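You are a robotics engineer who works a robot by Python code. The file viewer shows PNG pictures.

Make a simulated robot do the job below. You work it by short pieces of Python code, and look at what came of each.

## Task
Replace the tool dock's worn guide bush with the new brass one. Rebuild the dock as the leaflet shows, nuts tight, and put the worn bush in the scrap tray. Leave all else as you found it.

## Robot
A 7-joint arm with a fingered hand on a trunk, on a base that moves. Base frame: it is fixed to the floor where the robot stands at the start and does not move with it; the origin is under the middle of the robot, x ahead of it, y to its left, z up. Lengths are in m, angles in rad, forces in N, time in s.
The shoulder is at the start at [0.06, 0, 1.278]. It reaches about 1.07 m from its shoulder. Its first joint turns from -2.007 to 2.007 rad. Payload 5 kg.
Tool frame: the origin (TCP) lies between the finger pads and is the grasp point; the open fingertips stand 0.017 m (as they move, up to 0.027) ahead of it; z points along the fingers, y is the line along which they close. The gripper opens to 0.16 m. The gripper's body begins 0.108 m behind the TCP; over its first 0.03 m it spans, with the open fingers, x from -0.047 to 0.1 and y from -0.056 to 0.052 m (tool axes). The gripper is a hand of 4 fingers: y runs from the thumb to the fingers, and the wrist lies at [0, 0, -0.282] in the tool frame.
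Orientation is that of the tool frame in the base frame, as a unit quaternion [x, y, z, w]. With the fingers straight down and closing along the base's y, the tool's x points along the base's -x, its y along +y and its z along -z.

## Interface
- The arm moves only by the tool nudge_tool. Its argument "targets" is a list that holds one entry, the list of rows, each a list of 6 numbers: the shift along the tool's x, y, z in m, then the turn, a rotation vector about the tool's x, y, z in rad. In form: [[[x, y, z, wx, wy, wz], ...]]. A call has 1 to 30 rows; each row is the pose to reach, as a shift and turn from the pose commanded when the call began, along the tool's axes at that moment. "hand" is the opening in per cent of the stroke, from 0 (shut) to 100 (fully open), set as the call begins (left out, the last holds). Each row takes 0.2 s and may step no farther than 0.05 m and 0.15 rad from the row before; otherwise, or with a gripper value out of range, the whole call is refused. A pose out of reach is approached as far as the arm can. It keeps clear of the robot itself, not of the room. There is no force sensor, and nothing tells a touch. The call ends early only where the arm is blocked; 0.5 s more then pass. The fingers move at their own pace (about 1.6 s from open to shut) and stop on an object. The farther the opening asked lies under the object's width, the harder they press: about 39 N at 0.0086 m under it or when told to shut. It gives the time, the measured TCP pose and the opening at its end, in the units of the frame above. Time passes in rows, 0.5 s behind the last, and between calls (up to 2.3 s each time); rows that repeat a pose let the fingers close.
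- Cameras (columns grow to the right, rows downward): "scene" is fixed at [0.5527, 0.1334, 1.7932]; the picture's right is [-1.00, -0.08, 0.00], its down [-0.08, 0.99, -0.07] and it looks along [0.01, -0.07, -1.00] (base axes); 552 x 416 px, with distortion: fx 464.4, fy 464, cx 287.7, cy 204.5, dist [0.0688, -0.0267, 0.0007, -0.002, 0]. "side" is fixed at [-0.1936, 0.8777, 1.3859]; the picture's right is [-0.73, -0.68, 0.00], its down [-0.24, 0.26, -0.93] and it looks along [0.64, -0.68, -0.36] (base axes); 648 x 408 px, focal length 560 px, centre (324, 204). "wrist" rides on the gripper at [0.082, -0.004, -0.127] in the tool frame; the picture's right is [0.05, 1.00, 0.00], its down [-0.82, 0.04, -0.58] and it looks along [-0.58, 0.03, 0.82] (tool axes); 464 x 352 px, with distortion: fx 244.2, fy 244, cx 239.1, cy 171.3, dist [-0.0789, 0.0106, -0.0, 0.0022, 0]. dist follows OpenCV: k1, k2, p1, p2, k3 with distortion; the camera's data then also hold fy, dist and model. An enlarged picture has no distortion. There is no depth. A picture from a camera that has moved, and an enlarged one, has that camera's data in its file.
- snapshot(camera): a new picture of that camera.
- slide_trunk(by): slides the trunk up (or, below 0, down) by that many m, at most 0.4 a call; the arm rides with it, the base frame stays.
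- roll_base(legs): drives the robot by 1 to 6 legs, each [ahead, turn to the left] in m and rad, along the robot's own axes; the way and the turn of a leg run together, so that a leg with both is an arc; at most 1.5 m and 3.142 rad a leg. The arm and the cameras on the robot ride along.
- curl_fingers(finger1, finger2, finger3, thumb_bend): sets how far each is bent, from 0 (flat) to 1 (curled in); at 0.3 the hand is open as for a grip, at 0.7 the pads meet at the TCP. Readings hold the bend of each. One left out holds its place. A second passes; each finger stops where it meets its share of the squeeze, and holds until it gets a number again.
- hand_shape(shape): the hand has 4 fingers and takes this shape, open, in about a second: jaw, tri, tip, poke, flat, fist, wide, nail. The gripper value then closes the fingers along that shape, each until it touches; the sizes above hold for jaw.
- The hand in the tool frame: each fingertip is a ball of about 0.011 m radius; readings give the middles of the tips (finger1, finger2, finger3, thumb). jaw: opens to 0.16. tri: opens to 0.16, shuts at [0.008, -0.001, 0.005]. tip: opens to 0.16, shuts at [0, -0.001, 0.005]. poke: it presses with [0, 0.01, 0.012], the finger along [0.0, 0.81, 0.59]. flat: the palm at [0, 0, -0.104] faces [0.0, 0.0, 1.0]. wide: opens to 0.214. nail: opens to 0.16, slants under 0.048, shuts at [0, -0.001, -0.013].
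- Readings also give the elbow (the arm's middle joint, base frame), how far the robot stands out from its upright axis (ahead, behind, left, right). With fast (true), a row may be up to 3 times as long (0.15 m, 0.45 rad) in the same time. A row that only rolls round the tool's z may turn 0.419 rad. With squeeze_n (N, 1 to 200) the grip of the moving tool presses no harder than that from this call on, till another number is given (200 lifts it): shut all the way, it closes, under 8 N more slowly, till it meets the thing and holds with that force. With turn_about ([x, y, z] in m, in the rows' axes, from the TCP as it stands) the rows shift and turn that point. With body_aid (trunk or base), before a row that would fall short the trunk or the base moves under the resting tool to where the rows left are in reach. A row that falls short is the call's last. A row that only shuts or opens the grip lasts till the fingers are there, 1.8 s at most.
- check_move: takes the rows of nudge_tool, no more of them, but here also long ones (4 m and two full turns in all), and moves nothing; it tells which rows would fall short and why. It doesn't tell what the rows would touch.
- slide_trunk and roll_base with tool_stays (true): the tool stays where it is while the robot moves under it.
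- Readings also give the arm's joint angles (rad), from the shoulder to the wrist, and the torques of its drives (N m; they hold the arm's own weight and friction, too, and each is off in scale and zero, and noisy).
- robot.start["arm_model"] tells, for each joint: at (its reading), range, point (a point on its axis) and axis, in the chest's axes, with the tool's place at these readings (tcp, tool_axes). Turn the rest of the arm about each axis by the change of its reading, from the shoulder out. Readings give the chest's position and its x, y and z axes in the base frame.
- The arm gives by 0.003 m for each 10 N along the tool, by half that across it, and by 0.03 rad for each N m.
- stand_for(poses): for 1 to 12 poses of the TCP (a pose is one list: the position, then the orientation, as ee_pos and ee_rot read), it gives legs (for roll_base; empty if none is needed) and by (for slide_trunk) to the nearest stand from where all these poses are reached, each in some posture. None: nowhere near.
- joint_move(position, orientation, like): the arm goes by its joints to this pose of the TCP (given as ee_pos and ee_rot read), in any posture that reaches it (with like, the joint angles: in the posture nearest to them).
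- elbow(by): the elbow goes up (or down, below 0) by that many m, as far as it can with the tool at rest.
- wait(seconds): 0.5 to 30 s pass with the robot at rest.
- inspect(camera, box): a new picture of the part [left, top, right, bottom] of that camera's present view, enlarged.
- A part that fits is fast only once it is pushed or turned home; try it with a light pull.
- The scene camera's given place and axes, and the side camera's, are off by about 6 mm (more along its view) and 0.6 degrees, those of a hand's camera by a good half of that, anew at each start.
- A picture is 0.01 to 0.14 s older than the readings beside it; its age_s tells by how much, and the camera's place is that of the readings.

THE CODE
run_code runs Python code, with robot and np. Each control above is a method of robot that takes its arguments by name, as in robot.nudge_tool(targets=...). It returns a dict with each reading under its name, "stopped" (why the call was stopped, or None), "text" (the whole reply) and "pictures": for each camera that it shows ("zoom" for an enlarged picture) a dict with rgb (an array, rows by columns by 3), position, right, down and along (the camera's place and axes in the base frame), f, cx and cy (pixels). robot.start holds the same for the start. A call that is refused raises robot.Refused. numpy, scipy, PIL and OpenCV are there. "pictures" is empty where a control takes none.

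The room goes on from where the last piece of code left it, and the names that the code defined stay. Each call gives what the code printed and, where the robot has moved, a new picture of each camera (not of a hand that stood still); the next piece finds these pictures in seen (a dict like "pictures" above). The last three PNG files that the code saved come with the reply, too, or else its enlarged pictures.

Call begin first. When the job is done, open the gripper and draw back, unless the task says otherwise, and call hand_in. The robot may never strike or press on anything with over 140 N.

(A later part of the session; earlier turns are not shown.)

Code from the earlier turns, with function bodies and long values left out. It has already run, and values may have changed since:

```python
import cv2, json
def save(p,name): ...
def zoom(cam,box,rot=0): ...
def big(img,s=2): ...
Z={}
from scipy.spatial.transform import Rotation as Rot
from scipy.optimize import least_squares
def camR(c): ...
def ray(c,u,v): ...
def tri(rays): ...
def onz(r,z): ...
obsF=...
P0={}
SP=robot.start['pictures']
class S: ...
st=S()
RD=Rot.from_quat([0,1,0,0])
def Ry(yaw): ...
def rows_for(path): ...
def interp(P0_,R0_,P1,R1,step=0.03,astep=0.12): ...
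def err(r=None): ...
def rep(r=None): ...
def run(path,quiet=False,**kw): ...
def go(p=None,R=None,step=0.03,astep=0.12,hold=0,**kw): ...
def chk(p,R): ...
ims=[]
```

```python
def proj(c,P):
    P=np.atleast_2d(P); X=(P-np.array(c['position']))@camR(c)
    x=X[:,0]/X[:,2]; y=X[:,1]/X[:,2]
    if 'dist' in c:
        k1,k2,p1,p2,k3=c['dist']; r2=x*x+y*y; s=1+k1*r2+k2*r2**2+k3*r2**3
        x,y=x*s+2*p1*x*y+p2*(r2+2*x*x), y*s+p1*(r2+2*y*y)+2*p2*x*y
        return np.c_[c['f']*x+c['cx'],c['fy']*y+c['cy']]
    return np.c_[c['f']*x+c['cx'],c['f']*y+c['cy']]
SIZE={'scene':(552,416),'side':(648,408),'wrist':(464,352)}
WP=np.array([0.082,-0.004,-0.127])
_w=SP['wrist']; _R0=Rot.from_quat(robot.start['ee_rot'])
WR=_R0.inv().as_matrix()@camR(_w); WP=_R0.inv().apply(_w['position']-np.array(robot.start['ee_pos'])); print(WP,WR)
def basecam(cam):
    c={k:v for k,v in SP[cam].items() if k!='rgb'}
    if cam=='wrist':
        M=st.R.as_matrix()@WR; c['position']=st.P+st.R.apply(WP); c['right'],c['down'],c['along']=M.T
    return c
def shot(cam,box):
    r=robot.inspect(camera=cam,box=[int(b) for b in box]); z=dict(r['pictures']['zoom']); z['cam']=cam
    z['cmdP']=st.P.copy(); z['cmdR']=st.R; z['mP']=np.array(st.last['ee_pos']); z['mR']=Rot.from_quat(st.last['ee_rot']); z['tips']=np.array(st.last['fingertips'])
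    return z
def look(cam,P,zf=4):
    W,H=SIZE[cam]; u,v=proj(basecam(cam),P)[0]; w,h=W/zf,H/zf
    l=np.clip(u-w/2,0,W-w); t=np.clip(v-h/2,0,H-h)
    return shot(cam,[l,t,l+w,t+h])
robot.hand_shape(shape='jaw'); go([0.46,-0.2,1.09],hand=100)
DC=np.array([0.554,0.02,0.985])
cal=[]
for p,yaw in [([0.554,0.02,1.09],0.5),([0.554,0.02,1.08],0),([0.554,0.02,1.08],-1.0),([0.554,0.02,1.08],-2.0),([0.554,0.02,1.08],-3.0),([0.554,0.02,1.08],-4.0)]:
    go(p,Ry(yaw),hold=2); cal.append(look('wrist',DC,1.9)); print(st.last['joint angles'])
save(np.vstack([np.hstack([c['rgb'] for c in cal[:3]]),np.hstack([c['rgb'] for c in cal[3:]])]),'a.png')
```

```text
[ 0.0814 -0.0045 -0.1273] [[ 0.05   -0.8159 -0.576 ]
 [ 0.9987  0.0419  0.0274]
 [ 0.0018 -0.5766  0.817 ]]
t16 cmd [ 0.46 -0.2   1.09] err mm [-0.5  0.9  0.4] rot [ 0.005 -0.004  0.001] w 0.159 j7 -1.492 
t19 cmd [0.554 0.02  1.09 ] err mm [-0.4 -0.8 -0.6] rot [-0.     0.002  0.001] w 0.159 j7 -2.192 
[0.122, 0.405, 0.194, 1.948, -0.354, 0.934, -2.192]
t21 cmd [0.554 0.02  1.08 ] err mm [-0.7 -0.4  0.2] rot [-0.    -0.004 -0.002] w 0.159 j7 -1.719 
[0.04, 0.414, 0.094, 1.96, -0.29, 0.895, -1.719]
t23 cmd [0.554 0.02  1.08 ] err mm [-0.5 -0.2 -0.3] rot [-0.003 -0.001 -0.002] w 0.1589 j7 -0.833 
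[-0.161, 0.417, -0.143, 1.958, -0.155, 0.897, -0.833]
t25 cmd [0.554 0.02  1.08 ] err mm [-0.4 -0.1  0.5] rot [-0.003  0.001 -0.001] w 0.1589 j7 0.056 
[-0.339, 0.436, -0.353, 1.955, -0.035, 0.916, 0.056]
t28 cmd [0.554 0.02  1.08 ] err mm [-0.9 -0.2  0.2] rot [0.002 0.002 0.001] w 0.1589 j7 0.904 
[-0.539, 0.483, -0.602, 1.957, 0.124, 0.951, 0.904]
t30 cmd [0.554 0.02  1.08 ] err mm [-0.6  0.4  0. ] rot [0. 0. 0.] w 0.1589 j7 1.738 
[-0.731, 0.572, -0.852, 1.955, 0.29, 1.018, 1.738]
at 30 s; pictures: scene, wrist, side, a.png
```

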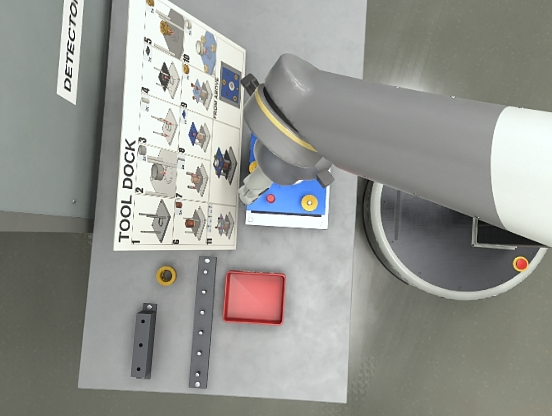

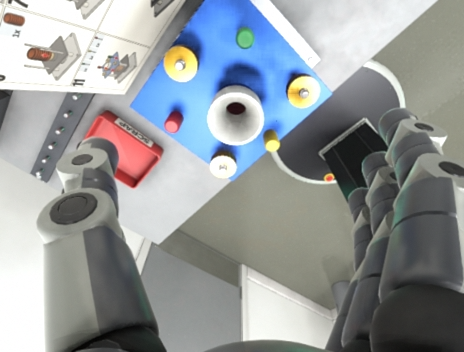

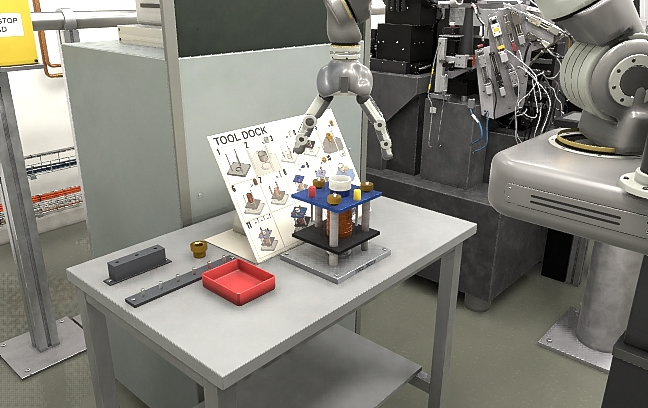

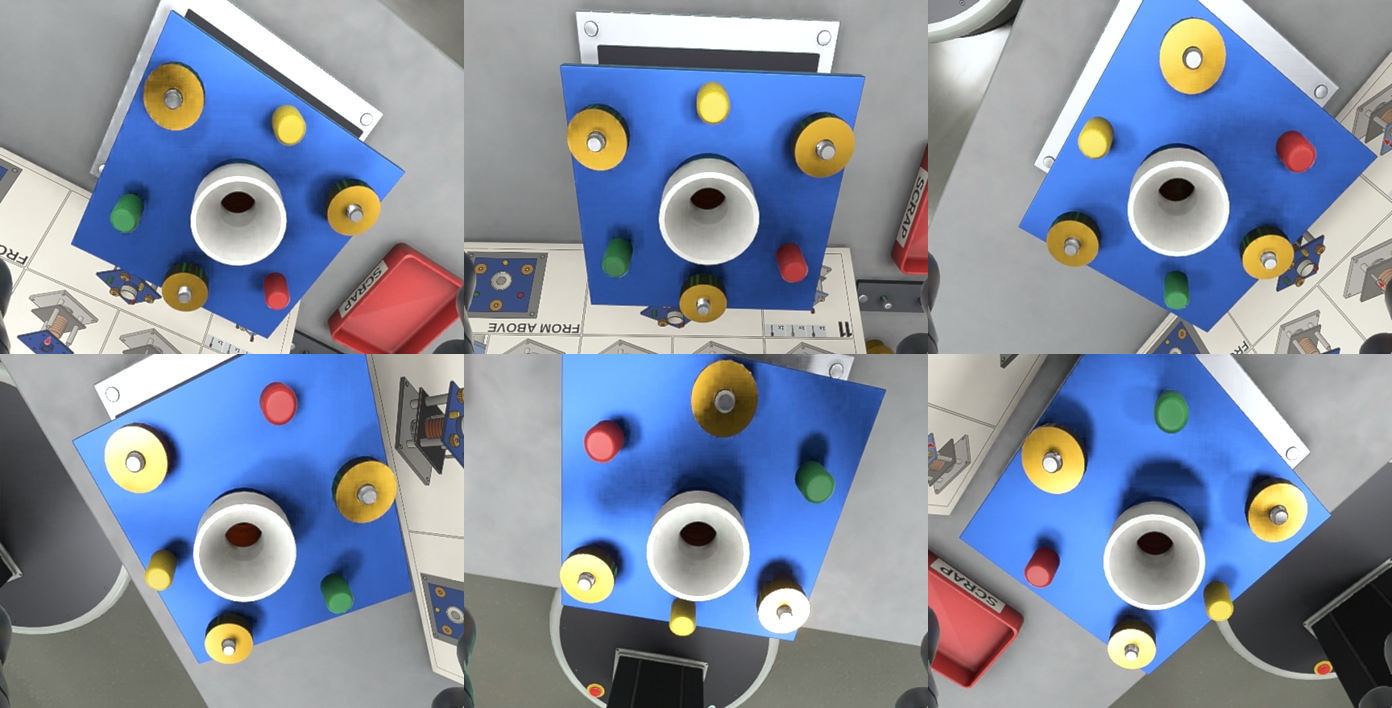

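```python
go([0.554,0.02,1.12],Ry(-2.0),quiet=True); go(None,Ry(0),quiet=True)
for p,yaw in [([0.60,0.02,1.17],0),([0.50,0.08,1.12],0),([0.50,-0.06,1.08],0)]:
    go(p,Ry(yaw),hold=2); cal.append(look('wrist',DC,1.9))
save(np.hstack([c['rgb'] for c in cal[6:]]),'a.png')
```

```text
t39 cmd [0.6  0.02 1.17] err mm [-1.5  1.5  0.6] rot [ 0.002  0.    -0.002] w 0.1589 j7 -1.871 
t41 cmd [0.5  0.08 1.12] err mm [-0.9  1.2  0.9] rot [ 0.002 -0.002 -0.002] w 0.1589 j7 -1.632 
t42 cmd [ 0.5  -0.06  1.08] err mm [-0.5  0.  -0.9] rot [ 0.004 -0.002 -0.002] w 0.1589 j7 -1.943
at 42 s; pictures: scene, wrist, side, a.png
```

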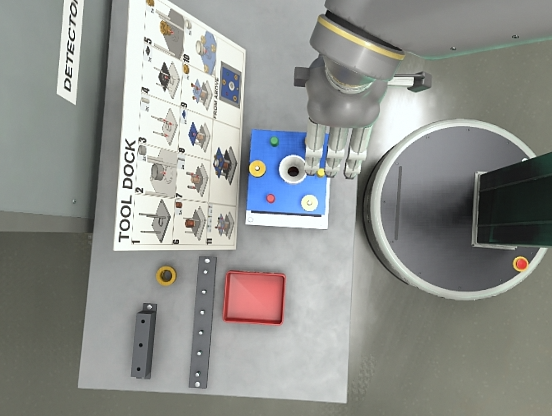

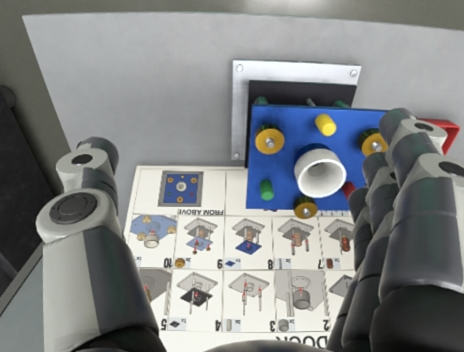

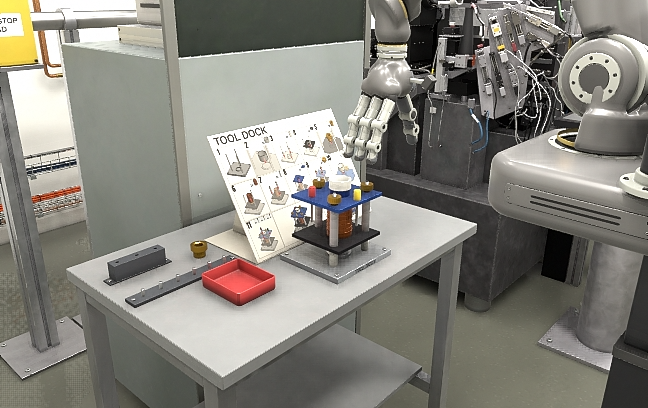

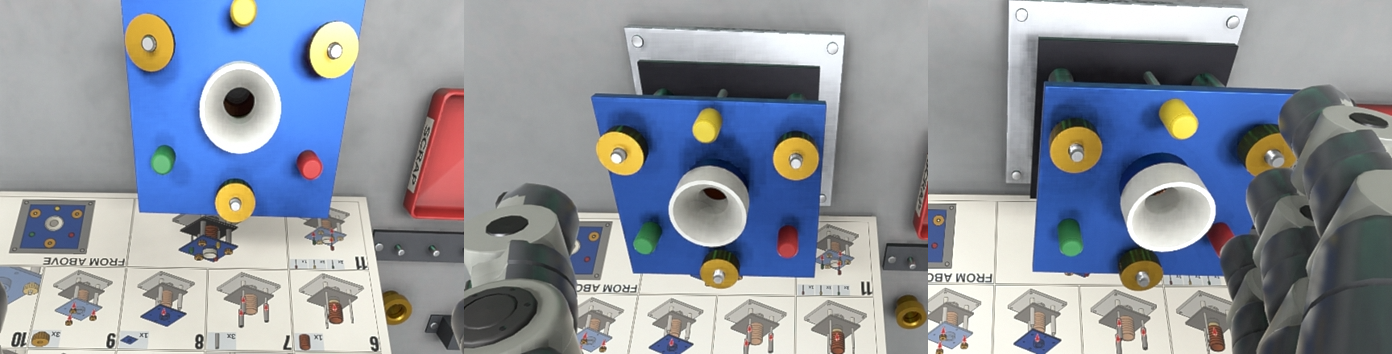

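```python
clk=[ # (image, offx, offy, points)
(0,0,0,dict(sB=(173,99),sC=(355,213),sA=(184,295),b_xm_ym=(170,12),b_xm_yp=(405,173),b_xp_ym=(72,243),scr_xm_yp=(366,119))),
(1,464,0,dict(sB=(595,144),sC=(826,150),sA=(702,307),b_xm_ym=(561,66.5),b_xm_yp=(864,77),b_xp_ym=(591,304),b_xp_yp=(813,309),scr_xm_yp=(824,38),scr_xm_ym=(591,29))),
(2,928,0,dict(sC=(1193,58),sB=(1071,247),sA=(1269,260),b_xm_ym=(1019,227),b_xp_yp=(1378,158),b_xp_ym=(1208,331),scr_xp_yp=(1321,91),scr_xm_ym=(1048,162))),
(3,0,354,dict(sC=(134,462),sA=(368,495),sB=(228,648),b_xm_yp=(73,441),b_xm_ym=(199,663),b_xp_ym=(412,596),scr_xm_yp=(112,394))),
(4,464,354,dict(sA=(725,401),sC=(585,581),sB=(785,613),b_xp_ym=(885,391),b_xm_yp=(563,604),b_xm_ym=(794,640),scr_xp_ym=(836,371))),
(5,928,354,dict(sA=(1051,462),sB=(1279,516),sC=(1131,651),b_xp_yp=(960,538),b_xm_ym=(1331,515),scr_xp_ym=(1292,453))),
(6,0,0,dict(sB=(149,44),sC=(335,51),sA=(235,204),b_xp_ym=(139,212),b_xp_yp=(330,217))),
(7,464,0,dict(sB=(617,157),sC=(796,161),sA=(718,275),b_xm_ym=(592,97),b_xm_yp=(826,103),b_xp_ym=(634,273),b_xp_yp=(814,277),scr_xm_ym=(637,42),scr_xm_yp=(832,48))),
(8,928,0,dict(sB=(1076,156),sC=(1276,161),sA=(1143,281),b_xm_ym=(1045,86),b_xp_ym=(1035,271),scr_xm_ym=(1021,15),scr_xm_yp=(1232,22),scr_xp_ym=(1016,176))),
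]
views=[] # (pic, {name:(u,v)}, sigma px)
for i,ox,oy,d in clk: views.append((cal[i],{k:(u-ox+0.5,v-oy+0.5) for k,(u,v) in d.items()}))
for n in Z:
    Z[n]['cam']='scene' if n in('top0','rack0') else 'side'
    d={k:((u+.5)/2,(v+.5)/2) for k,o in obsF.items() for c,u,v in o if c==n and k!='fun'}
    if n=='top0': d['b_xp_ym']=(274.5/2,67.5/2)
    if n=='side1': d['scr_xm_ym']=(1185.5/2,365.5/2)
    views.append((Z[n],d))
P0['b_xp_ym']=np.array([0.633,-0.051,0.976]);P0['scr_xm_ym']=np.array([0.489,-0.064,0.84]);P0['scr_xp_ym']=np.array([0.637,-0.062,0.84])
CAL={'wrist':np.zeros(6),'scene':np.zeros(6),'side':np.zeros(6)}
def fixcam(z,C=None,dp=None,use='m'):
    C=C or CAL; d=C[z['cam']]; c={k:z[k] for k in('f','cx','cy')}
    if z['cam']=='wrist':
        P,R=(z['mP'],z['mR']) if use=='m' else (z['cmdP'],z['cmdR'])
        if dp is not None: P=P+dp[:3]; R=Rot.from_rotvec(dp[3:])*R
        M=R.as_matrix()@Rot.from_rotvec(d[3:]).as_matrix()@WR; c['position']=P+R.apply(WP+d[:3])
    else:
        M=Rot.from_rotvec(d[3:]).as_matrix()@camR(SP[z['cam']]); c['position']=SP[z['cam']]['position']+d[:3]
    c['right'],c['down'],c['along']=M.T; return c
def BA(views,P0,use='m',sp=0.0004,sr=0.0015,verbose=True):
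    names=sorted({k for _,d in views for k in d}); wi=[i for i,(z,_) in enumerate(views) if z['cam']=='wrist']
    def unpack(x):
        C={'wrist':x[0:6],'scene':x[6:12],'side':x[12:18]}; pts=dict(zip(names,x[18:18+3*len(names)].reshape(-1,3))); dps=dict(zip(wi,x[18+3*len(names):].reshape(-1,6))); return C,pts,dps
    def res(x):
        C,pts,dps=unpack(x); out=[]
        for i,(z,d) in enumerate(views):
            c=fixcam(z,C,dps.get(i),use); out.append(((proj(c,np.array([pts[k] for k in d]))-np.array(list(d.values())))/0.6).ravel())
        out.append(C['wrist']/np.r_[[.003]*3,[.006]*3]); out+= [C[k]/np.r_[[.007]*3,[.011]*3] for k in('scene','side')]
        out+= [dps[i]/np.r_[[sp]*3,[sr]*3] for i in wi]
        return np.concatenate(out)
    x0=np.r_[np.zeros(18),np.concatenate([P0[k] for k in names]),np.zeros(6*len(wi))]
    s=least_squares(res,x0,loss='soft_l1',f_scale=2,x_scale=0.001); C,pts,dps=unpack(s.x)
    cov=np.linalg.inv(s.jac.T@s.jac); sd=np.sqrt(np.diag(cov))
    if verbose:
        print('cost',s.cost,len(s.fun)-len(x0)); 
        for j,k in enumerate(C): print(k,C[k],sd[6*j:6*j+6])
    return C,pts,dps,dict(zip(names,sd[18:18+3*len(names)].reshape(-1,3)))
Cc,ptsc,dpsc,_=BA(views,P0,'c')
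C,pts,dps,sd=BA(views,P0,'m')
for k in pts: print(k,pts[k],np.round(sd[k]*1000,1),np.round((ptsc[k]-pts[k])*1000,1))
for i in dps: print(i,np.round(dps[i]*1000,1),np.round(dpsc[i]*1000,1))
```

```text
cost 918.0145359429579 152
wrist [ 0.0023 -0.0021  0.0003  0.0006  0.0023 -0.0016] [0.0005 0.0005 0.0027 0.0014 0.0016 0.0028]
scene [ 0.0024  0.0022 -0.007   0.0028 -0.0055  0.0029] [0.0019 0.0019 0.0032 0.0022 0.0023 0.003 ]
side [ 0.0023  0.0058  0.0078 -0.001   0.0096  0.0003] [0.0037 0.0038 0.0045 0.0029 0.0028 0.003 ]
cost 915.7027851302128 152
wrist [ 0.0022 -0.0021  0.0002  0.0019  0.0039 -0.0027] [0.0005 0.0005 0.0027 0.0014 0.0016 0.0029]
scene [ 0.0019  0.0027 -0.0068  0.0024 -0.0053  0.0028] [0.0019 0.0019 0.0032 0.0022 0.0023 0.0031]
side [ 0.0014  0.0064  0.0078 -0.0011  0.0098  0.0002] [0.0037 0.004  0.0046 0.0029 0.0028 0.003 ]
b_xm_ym [ 0.4999 -0.0495  0.9748] [0.3 0.3 2.9] [0.8 0.  0.3]
b_xm_yp [0.4971 0.0941 0.9746] [0.3 0.4 2.9] [ 0.8 -0.1  0.2]
b_xp_ym [ 0.6364 -0.0465  0.9765] [0.5 0.4 3. ] [ 0.6 -0.   0.3]
b_xp_yp [0.6342 0.0971 0.9748] [0.5 0.4 3. ] [ 0.7 -0.1  0.1]
base_xm_ym [ 0.4833 -0.0721  0.8329] [0.6 0.6 3.2] [0.8 0.  0.3]
base_xm_yp [0.4798 0.1162 0.8329] [0.6 0.6 3.1] [ 0.8 -0.1  0.3]
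g1 [0.7193 0.2214 0.8417] [1.  1.  3.2] [ 0.7 -0.1  0.3]
g2 [0.7185 0.2615 0.842 ] [1.1 1.1 3.2] [ 0.7 -0.1  0.3]
g3 [0.7179 0.3015 0.8421] [1.2 1.2 3.2] [ 0.7 -0.2  0.3]
g4 [0.7171 0.3413 0.842 ] [1.3 1.3 3.2] [ 0.7 -0.2  0.3]
g5 [0.7165 0.3813 0.8421] [1.4 1.4 3.2] [ 0.7 -0.2  0.3]
g6 [0.7156 0.4211 0.8421] [1.5 1.5 3.2] [ 0.7 -0.2  0.3]
h1 [0.8273 0.3236 0.8591] [1.5 1.4 3.2] [ 0.6 -0.2  0.3]
h2 [0.8265 0.3686 0.859 ] [1.6 1.5 3.2] [ 0.6 -0.2  0.3]
h3 [0.8256 0.4136 0.859 ] [1.7 1.6 3.2] [ 0.6 -0.2  0.3]
k_xm_yp [0.4967 0.0939 0.881 ] [0.5 0.5 3. ] [ 0.8 -0.1  0.2]
k_xp_yp [0.6343 0.0967 0.8812] [0.6 0.5 3.1] [ 0.7 -0.1  0.3]
nb [0.7943 0.2338 0.8505] [1.3 1.1 3.3] [ 0.6 -0.1  0.3]
pR [0.593  0.0743 0.9957] [0.4 0.4 2.9] [ 0.7 -0.1  0.2]
pY [0.5105 0.0224 0.996 ] [0.3 0.4 2.9] [ 0.8 -0.1  0.2]
rail_c [0.6965 0.4501 0.8266] [1.5 1.6 3.2] [ 0.7 -0.2  0.3]
sA [0.62   0.0245 0.9979] [0.3 0.3 2.9] [ 0.7 -0.1  0.3]
sB [ 0.5283 -0.031   0.9987] [0.3 0.3 2.9] [ 0.8 -0.   0.2]
sC [0.5263 0.0768 0.9983] [0.3 0.3 2.9] [ 0.8 -0.1  0.2]
scr_xm_ym [ 0.4936 -0.0624  0.8363] [0.5 0.5 3.2] [ 0.8 -0.1  0.2]
scr_xm_yp [0.4905 0.1061 0.8364] [0.5 0.5 3.1] [ 0.8 -0.1  0.2]
scr_xp_ym [ 0.5476 -0.0551  0.9895] [0.6 0.5 3.1] [0.6 0.1 0.7]
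scr_xp_yp [0.6384 0.1088 0.8363] [0.6 0.6 3.2] [ 0.7 -0.   0.3]
0 [-0.5  0.6  0.6  0.2  1.2  1.6] [-0.5 -0.3  0.2 -1.5  1.8  2.7]
1 [-0.2  0.4  0.2 -0.1  0.4 -0.4] [ 0.  -0.1  0.3 -1.1 -0.7 -0.8]
2 [ 0.2 -0.1 -0.1  0.1 -1.6 -0.1] [ 0.3 -0.4 -0.3 -0.8 -1.2 -0.2]
3 [ 0.1  0.1 -0.4  0.2  0.   0.8] [ 0.2 -0.1 -0.1 -0.2  0.1  0.9]
4 [-0.1  0.4  0.2  0.5 -0.1 -0.1] [-0.4  0.5  0.3  0.8  0.2  0.5]
5 [ 0.  -0.3 -0.3 -0.1  0.1  0.9] [ 0.3 -0.1 -0.3  0.3 -0.4  1.2]
6 [ 0.4 -0.5  0.  -1.1 -0.8 -0.3] [-0.2  0.4  0.   1.1  0.8 -0.8]
7 [ 0.1 -0.6 -0.2 -0.1  0.3 -1.7] [ 0.1  0.1  0.1  1.1  0.1 -1.6]
8 [-0.1 -0.1  0.  -0.3 -0.5 -0.5] [ 0.   0.  -0.2  0.3 -0.6 -1.3]
at 42 s; pictures: none, as the robot has not moved
```

```python
views[5][1]['scr_xm_ym']=views[5][1].pop('scr_xp_ym')
def Rt(yaw,tx=0,ty=0): return Ry(yaw)*Rot.from_rotvec([tx,ty,0])
go([0.52,0.0,1.12],Ry(0),quiet=True)
for p,R in [([0.55,0.02,1.10],Rt(0,0,0.45)),([0.55,-0.04,1.12],Rt(0,0.5,0)),([0.55,0.08,1.12],Rt(0,-0.5,0))]:
    print(R.apply([0,0,1]))
    go(p,R,hold=2); cal.append(look('wrist',DC,1.9))
go([0.52,0.02,1.12],Ry(0))
save(np.hstack([c['rgb'] for c in cal[9:]]),'a.png')
```

```text
[-0.435   0.     -0.9004]
t45 cmd [0.55 0.02 1.1 ] err mm [ 0.1  0.  -0.6] rot [ 0.003 -0.004 -0.003] w 0.1589 j7 -2.054 
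[ 0.     -0.4794 -0.8776]
t46 cmd [ 0.55 -0.04  1.12] err mm [ 0.3 -0.6  1.4] rot [ 0.003 -0.003 -0.003] w 0.1589 j7 -1.356 
[ 0.      0.4794 -0.8776]
t49 cmd [0.55 0.08 1.12] err mm [-0.8 -1.3  0.8] rot [ 0.001 -0.003 -0.003] w 0.1589 j7 -2.332 
t50 cmd [0.52 0.02 1.12] err mm [ 0.  -1.9  0.3] rot [-0.002 -0.004 -0.008] w 0.1589 j7 -1.773
at 50 s; pictures: scene, wrist, side, a.png
```

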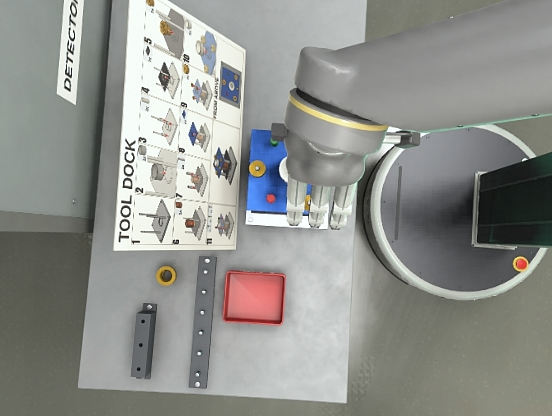

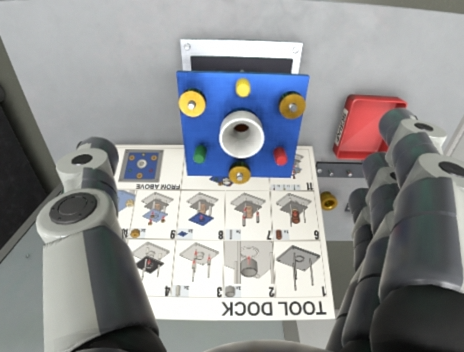

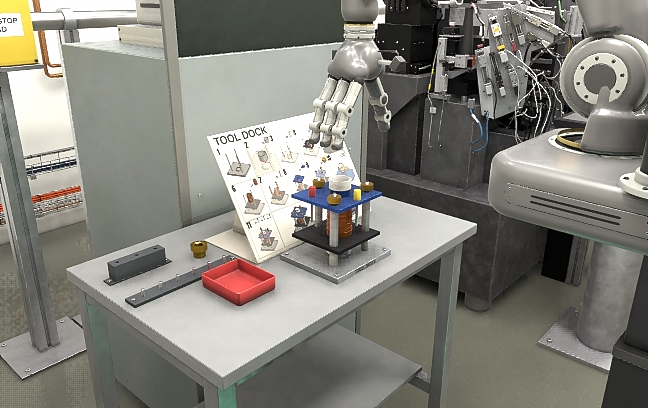

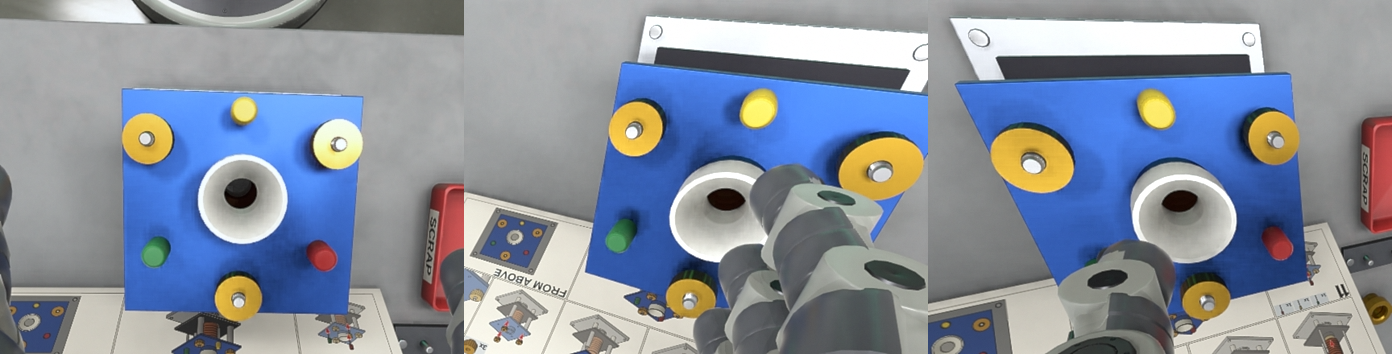

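```python
clk2=[(9,0,0,dict(sB=(146,139),sC=(339,145),sA=(237,302),b_xm_ym=(122,88),b_xm_yp=(363,96),b_xp_ym=(125,309),b_xp_yp=(348,314))),
(10,464,0,dict(sB=(632,131),sC=(880,172),sA=(689,300),b_xm_ym=(621,64),b_xp_ym=(585,273),scr_xm_ym=(655,32))),
(11,928,0,dict(sB=(1031,163),sC=(1276,141),sA=(1208,303),b_xm_ym=(955,83),b_xm_yp=(1291,75),b_xp_yp=(1306,289),scr_xm_ym=(978,38),scr_xm_yp=(1249,39)))]
for i,ox,oy,d in clk2: views.append((cal[i],{k:(u-ox+0.5,v-oy+0.5) for k,(u,v) in d.items()}))
C,pts,dps,sd=BA(views,P0,'m')
for k in pts: print(k,pts[k],np.round(sd[k]*1000,1))
for i,(z,d) in enumerate(views):
    c=fixcam(z,C,dps.get(i)); e=proj(c,np.array([pts[k] for k in d]))-np.array(list(d.values()))
    print(i,z['cam'],np.round(np.abs(e).max(),1),np.round(dps[i]*1000,1) if i in dps else '')
CAL=C; PT=dict(pts)
```

```text
cost 203.76780376362163 194
wrist [ 0.0021 -0.002   0.0019  0.0013  0.0049 -0.0026] [0.0004 0.0003 0.0008 0.0011 0.0013 0.0019]
scene [ 0.0026  0.0018 -0.0075  0.0034 -0.0047  0.0018] [0.0018 0.0018 0.0023 0.0021 0.0021 0.0023]
side [ 0.0023  0.0071  0.0093  0.0009  0.0113 -0.0009] [0.0034 0.0036 0.0042 0.0028 0.0028 0.0023]
b_xm_ym [ 0.5    -0.0497  0.9731] [0.3 0.3 1. ]
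b_xm_yp [0.4973 0.0941 0.9731] [0.3 0.3 1. ]
b_xp_ym [ 0.6366 -0.0468  0.9747] [0.4 0.4 1.2]
b_xp_yp [0.6345 0.0968 0.9732] [0.4 0.4 1.1]
base_xm_ym [ 0.4831 -0.0721  0.8308] [0.5 0.6 1.5]
base_xm_yp [0.4798 0.1164 0.8312] [0.5 0.6 1.4]
g1 [0.7197 0.2214 0.8399] [0.9 0.9 1.5]
g2 [0.719  0.2615 0.8402] [0.9 1.  1.5]
g3 [0.7184 0.3016 0.8404] [1.  1.1 1.5]
g4 [0.7176 0.3415 0.8403] [1.  1.2 1.5]
g5 [0.717  0.3815 0.8405] [1.1 1.4 1.6]
g6 [0.7163 0.4214 0.8406] [1.2 1.5 1.6]
h1 [0.828  0.3237 0.8572] [1.3 1.3 1.6]
h2 [0.8272 0.3686 0.8572] [1.3 1.4 1.6]
h3 [0.8263 0.4137 0.8574] [1.4 1.5 1.6]
k_xm_yp [0.4967 0.094  0.8793] [0.4 0.5 1.3]
k_xp_yp [0.6346 0.0966 0.8793] [0.5 0.5 1.3]
nb [0.7949 0.2338 0.8485] [1.1 1.  1.6]
pR [0.5933 0.0741 0.994 ] [0.4 0.4 1. ]
pY [0.5106 0.0223 0.9943] [0.3 0.3 1. ]
rail_c [0.6971 0.4505 0.8252] [1.2 1.6 1.6]
sA [0.6201 0.0243 0.996 ] [0.3 0.2 1. ]
sB [ 0.5282 -0.0312  0.9968] [0.2 0.3 1. ]
sC [0.5264 0.0767 0.9965] [0.2 0.3 1. ]
scr_xm_ym [ 0.4936 -0.0626  0.834 ] [0.4 0.4 1.5]
scr_xm_yp [0.4905 0.1062 0.8345] [0.4 0.4 1.4]
scr_xp_ym [ 0.6419 -0.0594  0.835 ] [0.6 0.6 2. ]
scr_xp_yp [0.6386 0.1088 0.8343] [0.5 0.5 1.5]
0 wrist 2.2 [-0.4  0.4  0.8  0.2  0.9  1.3]
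1 wrist 1.4 [-0.1  0.1  0.4 -0.2  0.1 -0.8]
2 wrist 3.4 [ 0.2 -0.3 -0.  -0.3 -1.5 -0.3]
3 wrist 4.5 [ 0.   0.  -0.2  0.1  0.4  0.8]
4 wrist 1.7 [-0.   0.4  0.2  0.8 -0.2  0.2]
5 wrist 2.1 [ 0.1 -0.3 -0.1 -0.5  0.4 -0.5]
6 wrist 1.9 [ 0.6 -0.8  0.1 -1.5 -1.2 -0.6]
7 wrist 1.8 [ 0.2 -0.9  0.  -0.3 -0.1 -2.1]
8 wrist 2.0 [ 0.  -0.6  0.2 -0.2 -0.6 -0.6]
9 scene 1.3 
10 scene 0.2 
11 side 0.2 
12 side 2.7 
13 side 0.3 
14 wrist 1.2 [-0.2  0.3 -0.2 -0.1  0.1  1. ]
15 wrist 1.5 [-0.4  0.6 -0.5  0.6  0.5 -0.4]
16 wrist 9.2 [-0.1  0.9 -0.4  0.9  0.   3.1]
at 50 s; pictures: none, as the robot has not moved
```

```python
import time
PT['pG']=onz(ray(fixcam(Z['top0']),436.5/2,148.5/2),0.994); print(PT['pG'])
def sync(r):
    st.last=r; st.P=np.array(r['ee_pos']); st.R=Rot.from_quat(r['ee_rot'])
go([0.47,0.0,1.2],Ry(0))
r=robot.roll_base(legs=[[0,0.927],[0.15,0],[0,-0.75]]); print(r['text']); 
oldP,oldR=st.P.copy(),st.R
sync(r)
```

```text
[ 0.5952 -0.0257  0.994 ]
t52 cmd [0.47 0.   1.2 ] err mm [-0.8  0.   0.6] rot [-0.002 -0.006 -0.006] w 0.1589 j7 -1.881 
time: 57.4
ee_pos: [0.5528, 0.2069, 1.2003]
ee_rot: [-0.088, 0.996, -0.001, 0.0]
width: 0.1589
shape: jaw
bend: [0.3, 0.3, 0.3, 0.3]
fingertips: [[0.0299, 0.0906, 0.006], [0.0, 0.0904, 0.007], [-0.0293, 0.0903, 0.0061], [-0.0008, -0.0928, 0.0043]]
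joint angles: [0.005, 0.049, 0.005, 2.098, -0.319, 1.166, -1.885]
joint torques: [-1.59, -14.91, 0.35, -10.25, -0.15, 0.0, 0.04]
elbow: [0.2049, 0.1405, 1.6665]
trunk travel left (down, up): [-0.887, 0.103]
robot x, y, heading: [0.09, 0.1238, 0.18]
stands out: [0.527, 0.302, 0.345, 0.345]
chest position: [0.0905, 0.1226, 1.2776]
chest axes: [[0.9837, 0.1796, 0.0], [-0.1796, 0.9837, -0.0002], [0.0, 0.0002, 1.0]]
at 57 s; pictures: scene, wrist, side
```

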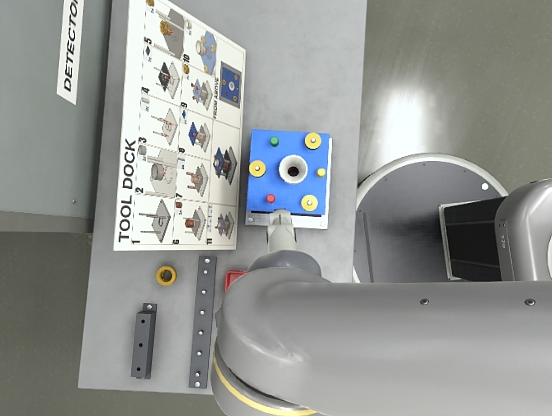

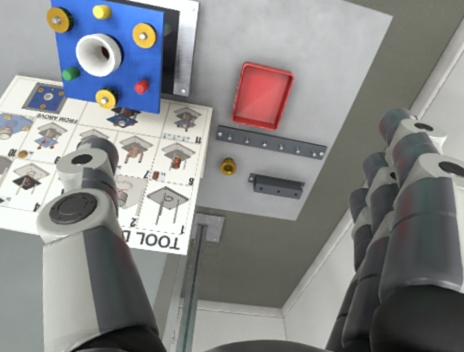

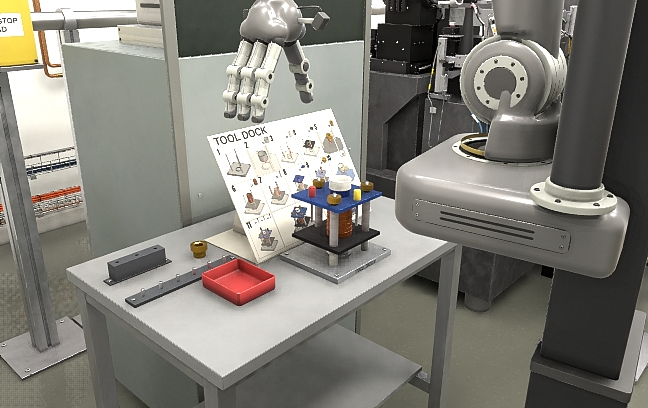

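```python
st.R=Ry(0.1806); st.P=np.array([0.5529,0.2070,1.2])
for p in [[0.826,0.414,0.90],[0.826,0.414,1.0],[0.826,0.414,1.1],[0.51,0.022,0.99],[0.558,0.023,0.9],[0.48,-0.2,0.85]]: chk(p,Ry(1.0))
go([0.70,0.37,1.15],Ry(1.0),quiet=True)
blk=[]
HB=np.array([0.827,0.3686,0.857])
go([0.815,0.37,0.96],Ry(1.0),hold=2); blk.append(look('wrist',HB,2.5)); print(st.last['joint angles'])
go([0.815,0.37,0.96],Ry(0),hold=2); blk.append(look('wrist',HB,2.5))
go([0.815,0.37,0.96],Ry(-1.0),hold=2); blk.append(look('wrist',HB,2.5))
def overlay(z,P,col=(255,0,255),r=2,s=1,img=None):
    img=(big(z['rgb'],s) if s!=1 else z['rgb'].copy()) if img is None else img
    for u,v in proj(fixcam(z),np.array(P)): cv2.circle(img,(int(round((u*s-0.5)*16)),int(round((v*s-0.5)*16))),r*16,col,1,cv2.LINE_AA,4)
    return img
save(np.hstack([overlay(z,[PT['h1'],PT['h2'],PT['h3']]) for z in blk]),'a.png')
```

```text
[0.826, 0.414, 0.9] every row is in reach
fingertips at the last pose, as now bent (base frame): [[0.734, 0.436, 0.894], [0.75, 0.461, 0.893], [0.768, 0.486, 0.894], [0.905, 0.361, 0.896]]
[0.826, 0.414, 1.0] every row is in reach
fingertips at the last pose, as now bent (base frame): [[0.734, 0.436, 0.994], [0.75, 0.461, 0.993], [0.767, 0.486, 0.994], [0.905, 0.361, 0.996]]
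[0.826, 0.414, 1.1] every row is in reach
fingertips at the last pose, as now bent (base frame): [[0.734, 0.436, 1.094], [0.75, 0.461, 1.093], [0.767, 0.486, 1.094], [0.905, 0.361, 1.096]]
[0.51, 0.022, 0.99] every row is in reach
fingertips at the last pose, as now bent (base frame): [[0.416, 0.046, 0.984], [0.432, 0.071, 0.983], [0.45, 0.095, 0.984], [0.587, -0.029, 0.986]]
[0.558, 0.023, 0.9] every row is in reach
fingertips at the last pose, as now bent (base frame): [[0.464, 0.046, 0.894], [0.48, 0.072, 0.893], [0.498, 0.096, 0.894], [0.635, -0.029, 0.896]]
[0.48, -0.2, 0.85] every row is in reach
fingertips at the last pose, as now bent (base frame): [[0.385, -0.176, 0.844], [0.401, -0.151, 0.843], [0.418, -0.126, 0.844], [0.556, -0.251, 0.846]]
t62 cmd [0.815 0.37  0.96 ] err mm [-0.4 -3.1  0.5] rot [-0.005  0.004 -0.006] w 0.1589 j7 -2.456 
[-0.075, 1.082, 0.161, 1.084, -0.489, 1.164, -2.456]
t64 cmd [0.815 0.37  0.96 ] err mm [-0.2 -3.3  0.5] rot [-0.004  0.002 -0.006] w 0.1589 j7 -1.562 
t66 cmd [0.815 0.37  0.96 ] err mm [ 0.8 -1.8 -0.3] rot [-0.003 -0.005 -0.008] w 0.1589 j7 -0.672
at 66 s; pictures: scene, wrist, side, a.png
```

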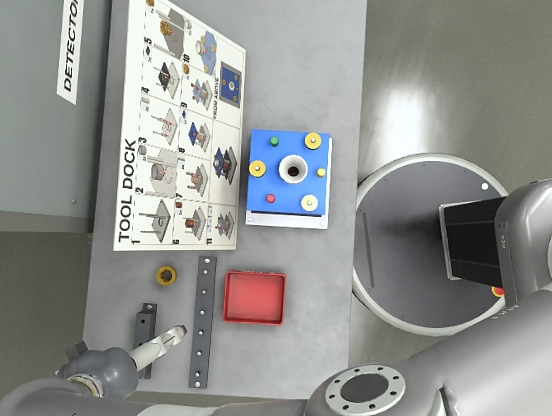

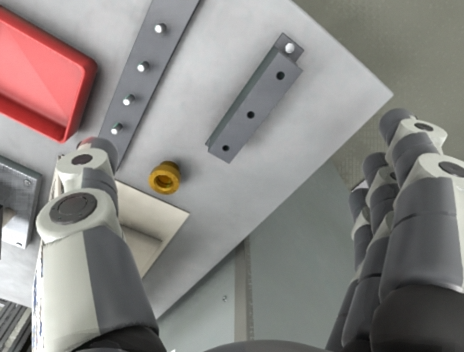

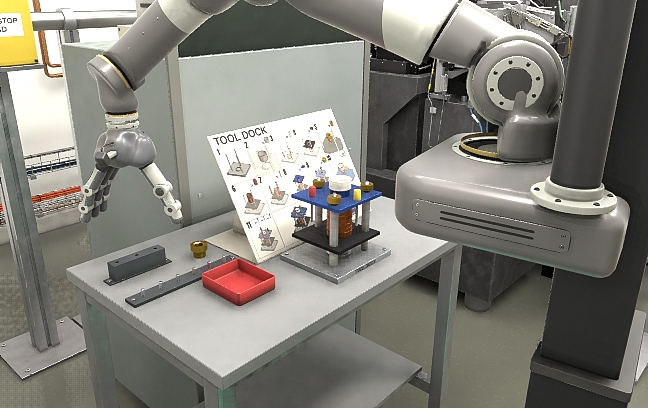

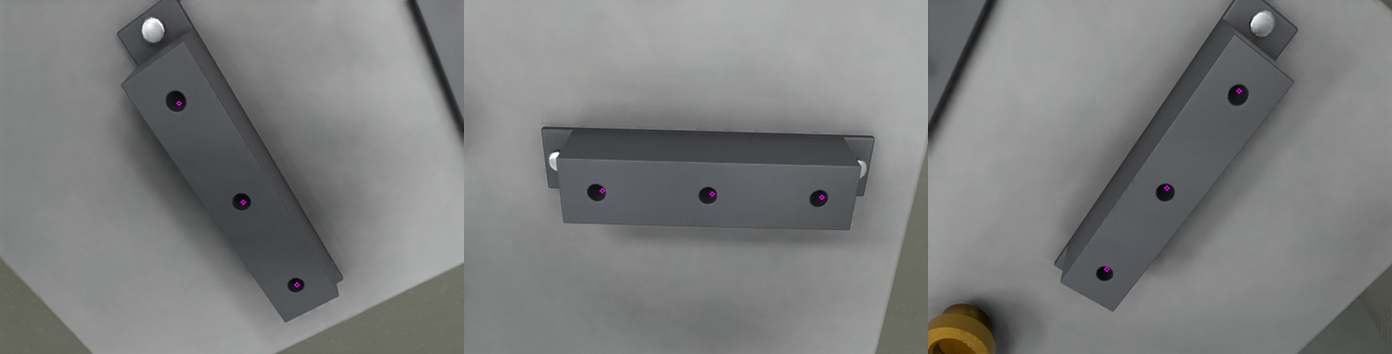

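```python
def blob(z,P,rad,fn):
    u,v=proj(fixcam(z),P)[0]; m=fn(z['rgb'].astype(float)).astype(np.uint8)
    n,lab,stt,cen=cv2.connectedComponentsWithStats(m)
    best=None
    for i in range(1,n):
        if stt[i,4]<15: continue
        d=np.hypot(cen[i,0]+.5-u,cen[i,1]+.5-v)
        if d<rad and (best is None or d<best[0]): best=(d,cen[i]+0.5,stt[i])
    return best
for z in blk:
    d={}
    for h in('h1','h2','h3'):
        b=blob(z,PT[h],15,lambda im:im.mean(2)<62); d[h]=tuple(b[1]); print(h,b[1],b[2][2:],onz(ray(fixcam(z),*b[1]),0.857))
    views.append((z,d))
views[16][1].pop('b_xp_yp',None); views[3][1].pop('b_xp_ym',None)
CAL,pts,dps,sd=BA(views,{**P0,**PT},'m')
PT.update(pts)
for k in ['h1','h2','h3','sA','sB','sC','pR','pY','nb','b_xp_ym','b_xp_yp','b_xm_ym','b_xm_yp']: print(k,pts[k],np.round(sd[k]*1000,1))
for i in dps: print(i,np.round(dps[i]*1000,1))
PT['pG']=onz(ray(fixcam(Z['top0']),436.5/2,148.5/2),PT['pR'][2]); print(PT['pG'])
go([0.75,0.37,1.0],Ry(-0.3),quiet=True)
robot.hand_shape(shape='tip'); go(hand=9,hold=3); print(st.last['fingertips'])
z=look('wrist',st.P,3); save(big(overlay(z,[st.P]+[z['mP']+z['mR'].apply(t) for t in z['tips'][[1,3]]])),'a.png')
z2=look('side',st.P+[0,0,0.05],3.5); save(big(overlay(z2,[z2['mP']+z2['mR'].apply(t) for t in z2['tips']])),'b.png')
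```

```text
h1 [176.0144 101.2989] [ 20  21 348] [0.8287 0.3225 0.857 ]
h2 [241.5182 201.8127] [ 19  18 275] [0.8278 0.3682 0.857 ]
h3 [295.9242 285.0909] [ 18  15 198] [0.8269 0.4138 0.857 ]
h1 [132.5 192.5] [ 19  17 251] [0.829  0.3212 0.857 ]
h2 [243.8902 195.5528] [ 18  17 246] [0.828  0.3669 0.857 ]
h3 [354.9115 198.4506] [ 18  17 243] [0.8271 0.4126 0.857 ]
h1 [176.5243 273.6262] [ 17  15 206] [0.8285 0.321  0.857 ]
h2 [237.2576 192.5379] [ 19  17 264] [0.8278 0.3667 0.857 ]
h3 [310.0698  95.0185] [ 20  22 351] [0.827  0.4123 0.857 ]
cost 164.4515843164828 208
wrist [ 0.002  -0.002   0.002   0.0005  0.0043 -0.001 ] [0.0003 0.0003 0.0007 0.001  0.0012 0.0013]
scene [ 0.0016  0.0009 -0.0088  0.0042 -0.0062  0.0001] [0.0017 0.0017 0.001  0.002  0.002  0.0011]
side [ 0.0051  0.0063  0.0075  0.0012  0.0092 -0.003 ] [0.0018 0.0024 0.0039 0.0026 0.0026 0.0016]
h1 [0.828  0.3222 0.8592] [0.4 0.3 1.1]
h2 [0.8272 0.3673 0.8592] [0.4 0.3 1.1]
h3 [0.8264 0.4124 0.8593] [0.4 0.4 1.1]
sA [0.62   0.0241 0.9966] [0.2 0.2 0.8]
sB [ 0.5282 -0.0311  0.9974] [0.2 0.2 0.8]
sC [0.5266 0.0766 0.9971] [0.2 0.2 0.8]
pR [0.5932 0.0739 0.9947] [0.3 0.3 0.8]
pY [0.5107 0.0223 0.9949] [0.3 0.3 0.8]
nb [0.7948 0.2329 0.8503] [0.6 0.4 1.1]
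b_xp_ym [ 0.6365 -0.0467  0.9748] [0.3 0.3 1. ]
b_xp_yp [0.6343 0.0966 0.9739] [0.3 0.3 0.8]
b_xm_ym [ 0.5    -0.0494  0.9737] [0.2 0.2 0.8]
b_xm_yp [0.4976 0.094  0.9737] [0.2 0.2 0.8]
0 [-0.3  0.3  0.7  0.2  0.7  1.2]
1 [-0.   0.1  0.4 -0.3  0.  -0.8]
2 [ 0.2 -0.3  0.   0.  -1.5 -0.3]
3 [-0.   0.   0.1  0.1 -0.1 -0.1]
4 [-0.   0.4  0.2  1.  -0.2  0.4]
5 [ 0.1 -0.3 -0.  -0.2  0.1 -0.2]
6 [ 0.5 -1.   0.  -1.7 -0.9 -0.5]
7 [ 0.4 -1.   0.  -0.3 -0.3 -1.9]
8 [ 0.  -0.4  0.2 -0.1 -0.7 -0.7]
14 [-0.3  0.3 -0.3 -0.   0.3  1.3]
15 [-0.5  0.5 -0.6  0.6  0.8 -0.6]
16 [ 0.2  0.6 -0.3  0.9 -0.9  1.8]
17 [-0.1 -0.2 -0.1 -0.3  0.1 -0.1]
18 [-0.   0.3 -0.1  0.6  0.  -0.2]
19 [-0.1  0.  -0.1  0.   0.1  0.4]
[ 0.595  -0.0256  0.9947]
t72 cmd [0.75 0.37 1.  ] err mm [ 1.9 -1.7 -0.8] rot [ 0.003  0.006 -0.003] w 0.0138 j7 -1.243 
[[0.0301, 0.1251, -0.0148], [-0.0001, 0.0171, 0.0065], [-0.0297, 0.1254, -0.0159], [0.0002, -0.0198, 0.0041]]
at 72 s; pictures: scene, wrist, side, a.png, b.png
```

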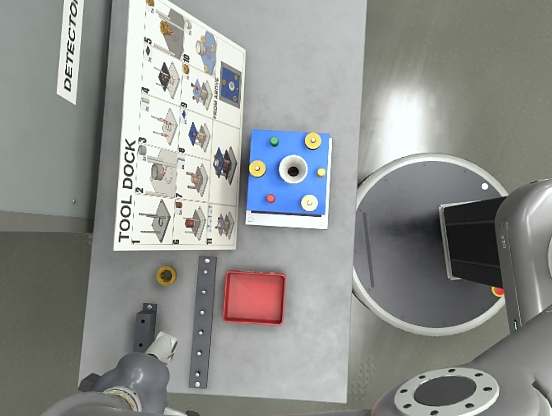

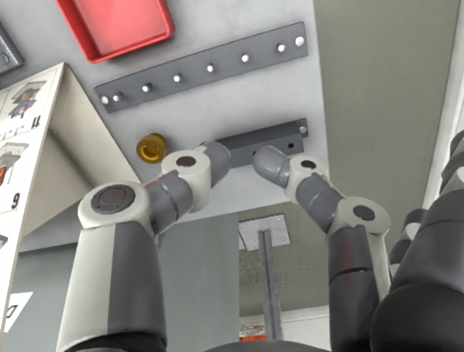

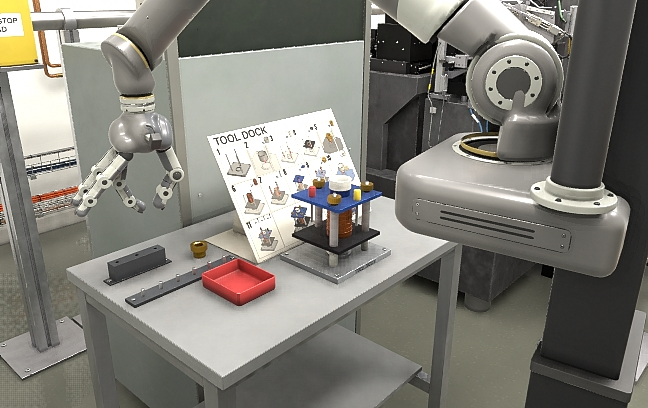

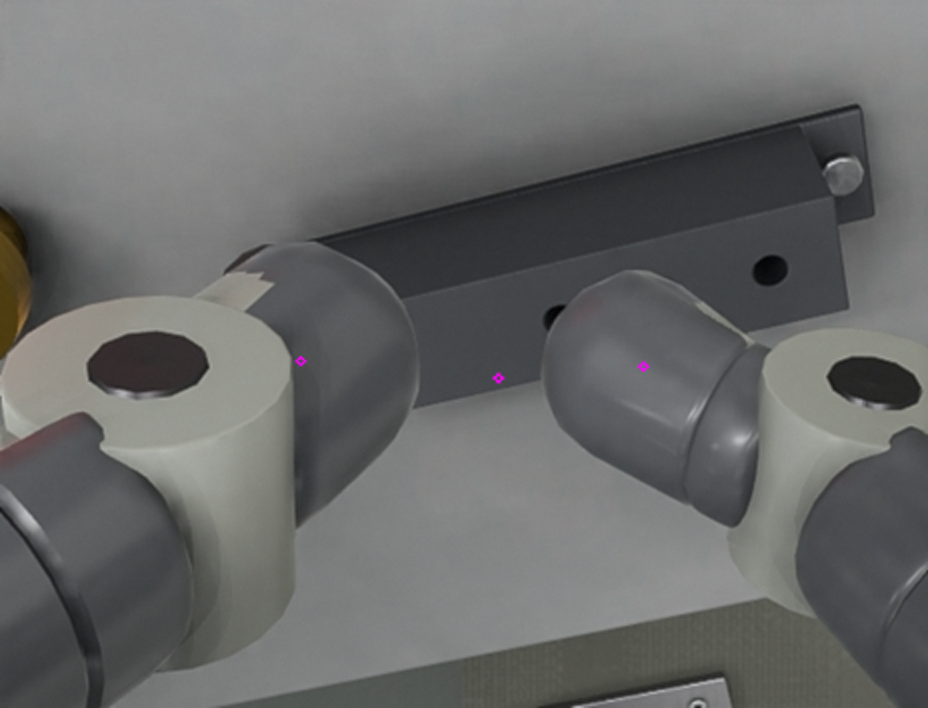

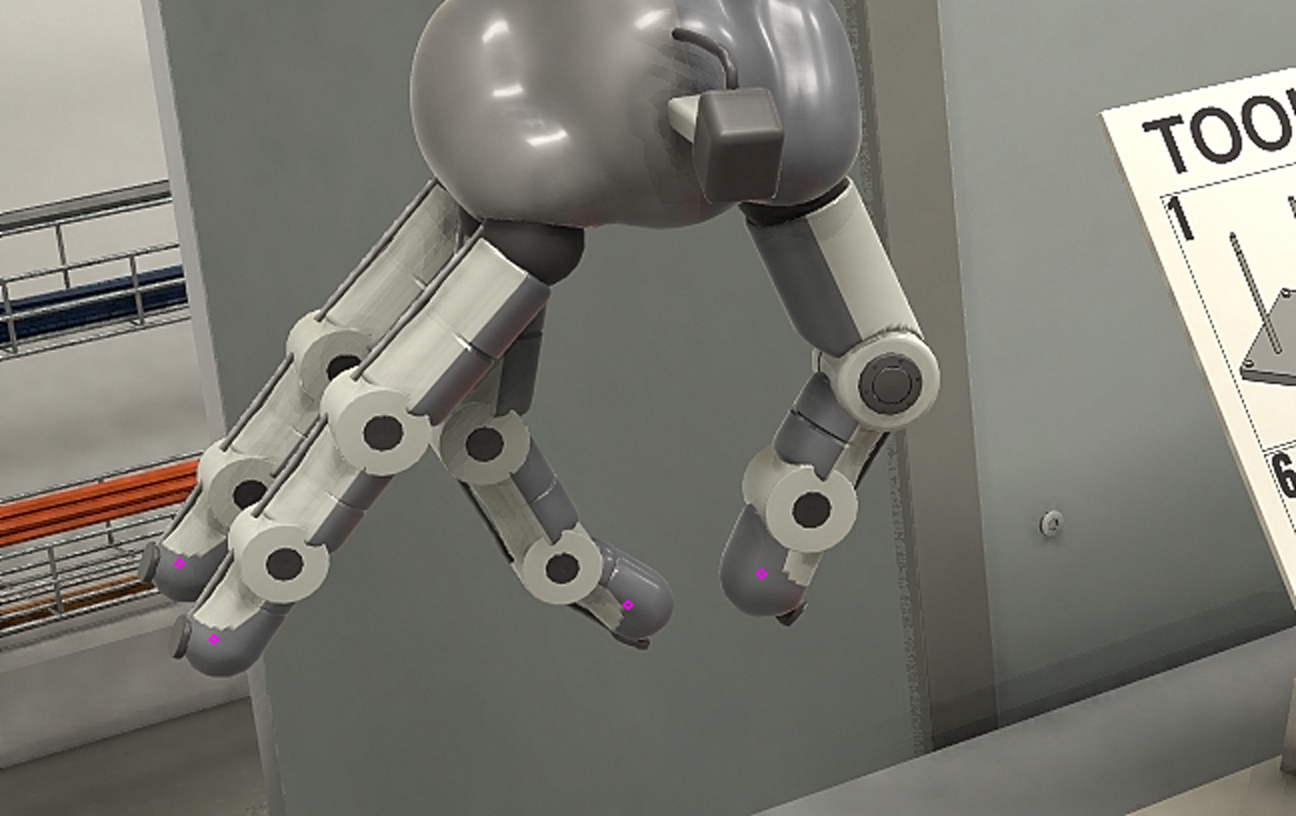

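```python
GT=np.array([0,-0.0005,0.0052])
def Rg(yaw,w): return Ry(yaw)*Rot.from_rotvec([-np.arctan(0.0022/(w+0.0235)),0,0])
def tcp(c,R,G=None): return np.array(c,float)-R.apply(GT if G is None else G)
st.bP=np.zeros(3); st.bR=Rot.identity(); st.tP=st.P.copy(); st.tR=st.R
def mpose(): return np.array(st.last['ee_pos']),Rot.from_quat(st.last['ee_rot'])
def terr():
    p,R=mpose(); return p-st.tP,(R*st.tR.inv()).as_rotvec()
def trep(tag=''):
    e,a=terr(); r=st.last
    print(tag,'t%.0f'%r['time'],'tgt',st.tP,'e',np.round(e*1000,1),'r',np.round(a*1000).astype(int),'bias',np.round(st.bP*1000,1),'w',r['width'],'j7',r['joint angles'][6])
def to(p=None,R=None,fix=0,tol=0.0006,atol=0.004,quiet=False,hold=0,**kw):
    st.tP=st.tP if p is None else np.array(p,float); st.tR=st.tR if R is None else R
    go(st.tP+st.bP,st.bR*st.tR,quiet=True,hold=hold,**kw)
    for i in range(fix):
        e,a=terr()
        if np.abs(e).max()<tol and np.abs(a).max()<atol: break
        if np.abs(e).max()>0.008: print('large error, not corrected'); break
        st.bP=st.bP-0.85*e; st.bR=Rot.from_rotvec(-0.7*a)*st.bR
        go(st.tP+st.bP,st.bR*st.tR,quiet=True,hold=1)
    if not quiet: trep()
def dz(d,**kw): to(st.tP+[0,0,d],**kw)
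def pct(w): return float(np.clip(w/0.16*100,0,100))
def grip(w=0,n=None,hold=1):
    kw={} if n is None else {'squeeze_n':n}
    go(hand=pct(w),hold=hold,quiet=True,**kw); trep('grip'); print('  tips',st.last['fingertips'][1],st.last['fingertips'][3])
def views2(P,zw=3,zs=6,name='a.png',marks=None,Ps=None):
    a=look('wrist',P,zw); b=look('side',P if Ps is None else Ps,zs)
    ia=overlay(a,marks) if marks is not None else a['rgb']; ib=overlay(b,marks) if marks is not None else b['rgb']
    ia=cv2.resize(ia,(int(ia.shape[1]*ib.shape[0]/ia.shape[0]),ib.shape[0]),interpolation=cv2.INTER_CUBIC)
    save(big(np.hstack([ia,ib]),1.2),name); return a,b
to([0.62,0.33,1.08],Ry(0),hand=pct(0.028),quiet=True)
R=Rg(0,0.015); c=np.r_[PT['pY'][:2],0.9895]
to(tcp(c+[0,0,0.07],R),R); dz(-0.04,fix=3)
a,b=views2(c+[0,0,0.012],marks=[PT['pY']])
```

```text
t76 tgt [0.5107 0.0225 1.0647] e [-0.4 -0.   0.9] r [1 2 0] bias [0. 0. 0.] w 0.0276 j7 -2.236
 t79 tgt [0.5107 0.0225 1.0247] e [ 0.1  2.7 -1.3] r [-3  4 -2] bias [ 1.1  1.6 -0.6] w 0.0276 j7 -2.231
at 79 s; pictures: scene, wrist, side, a.png
```

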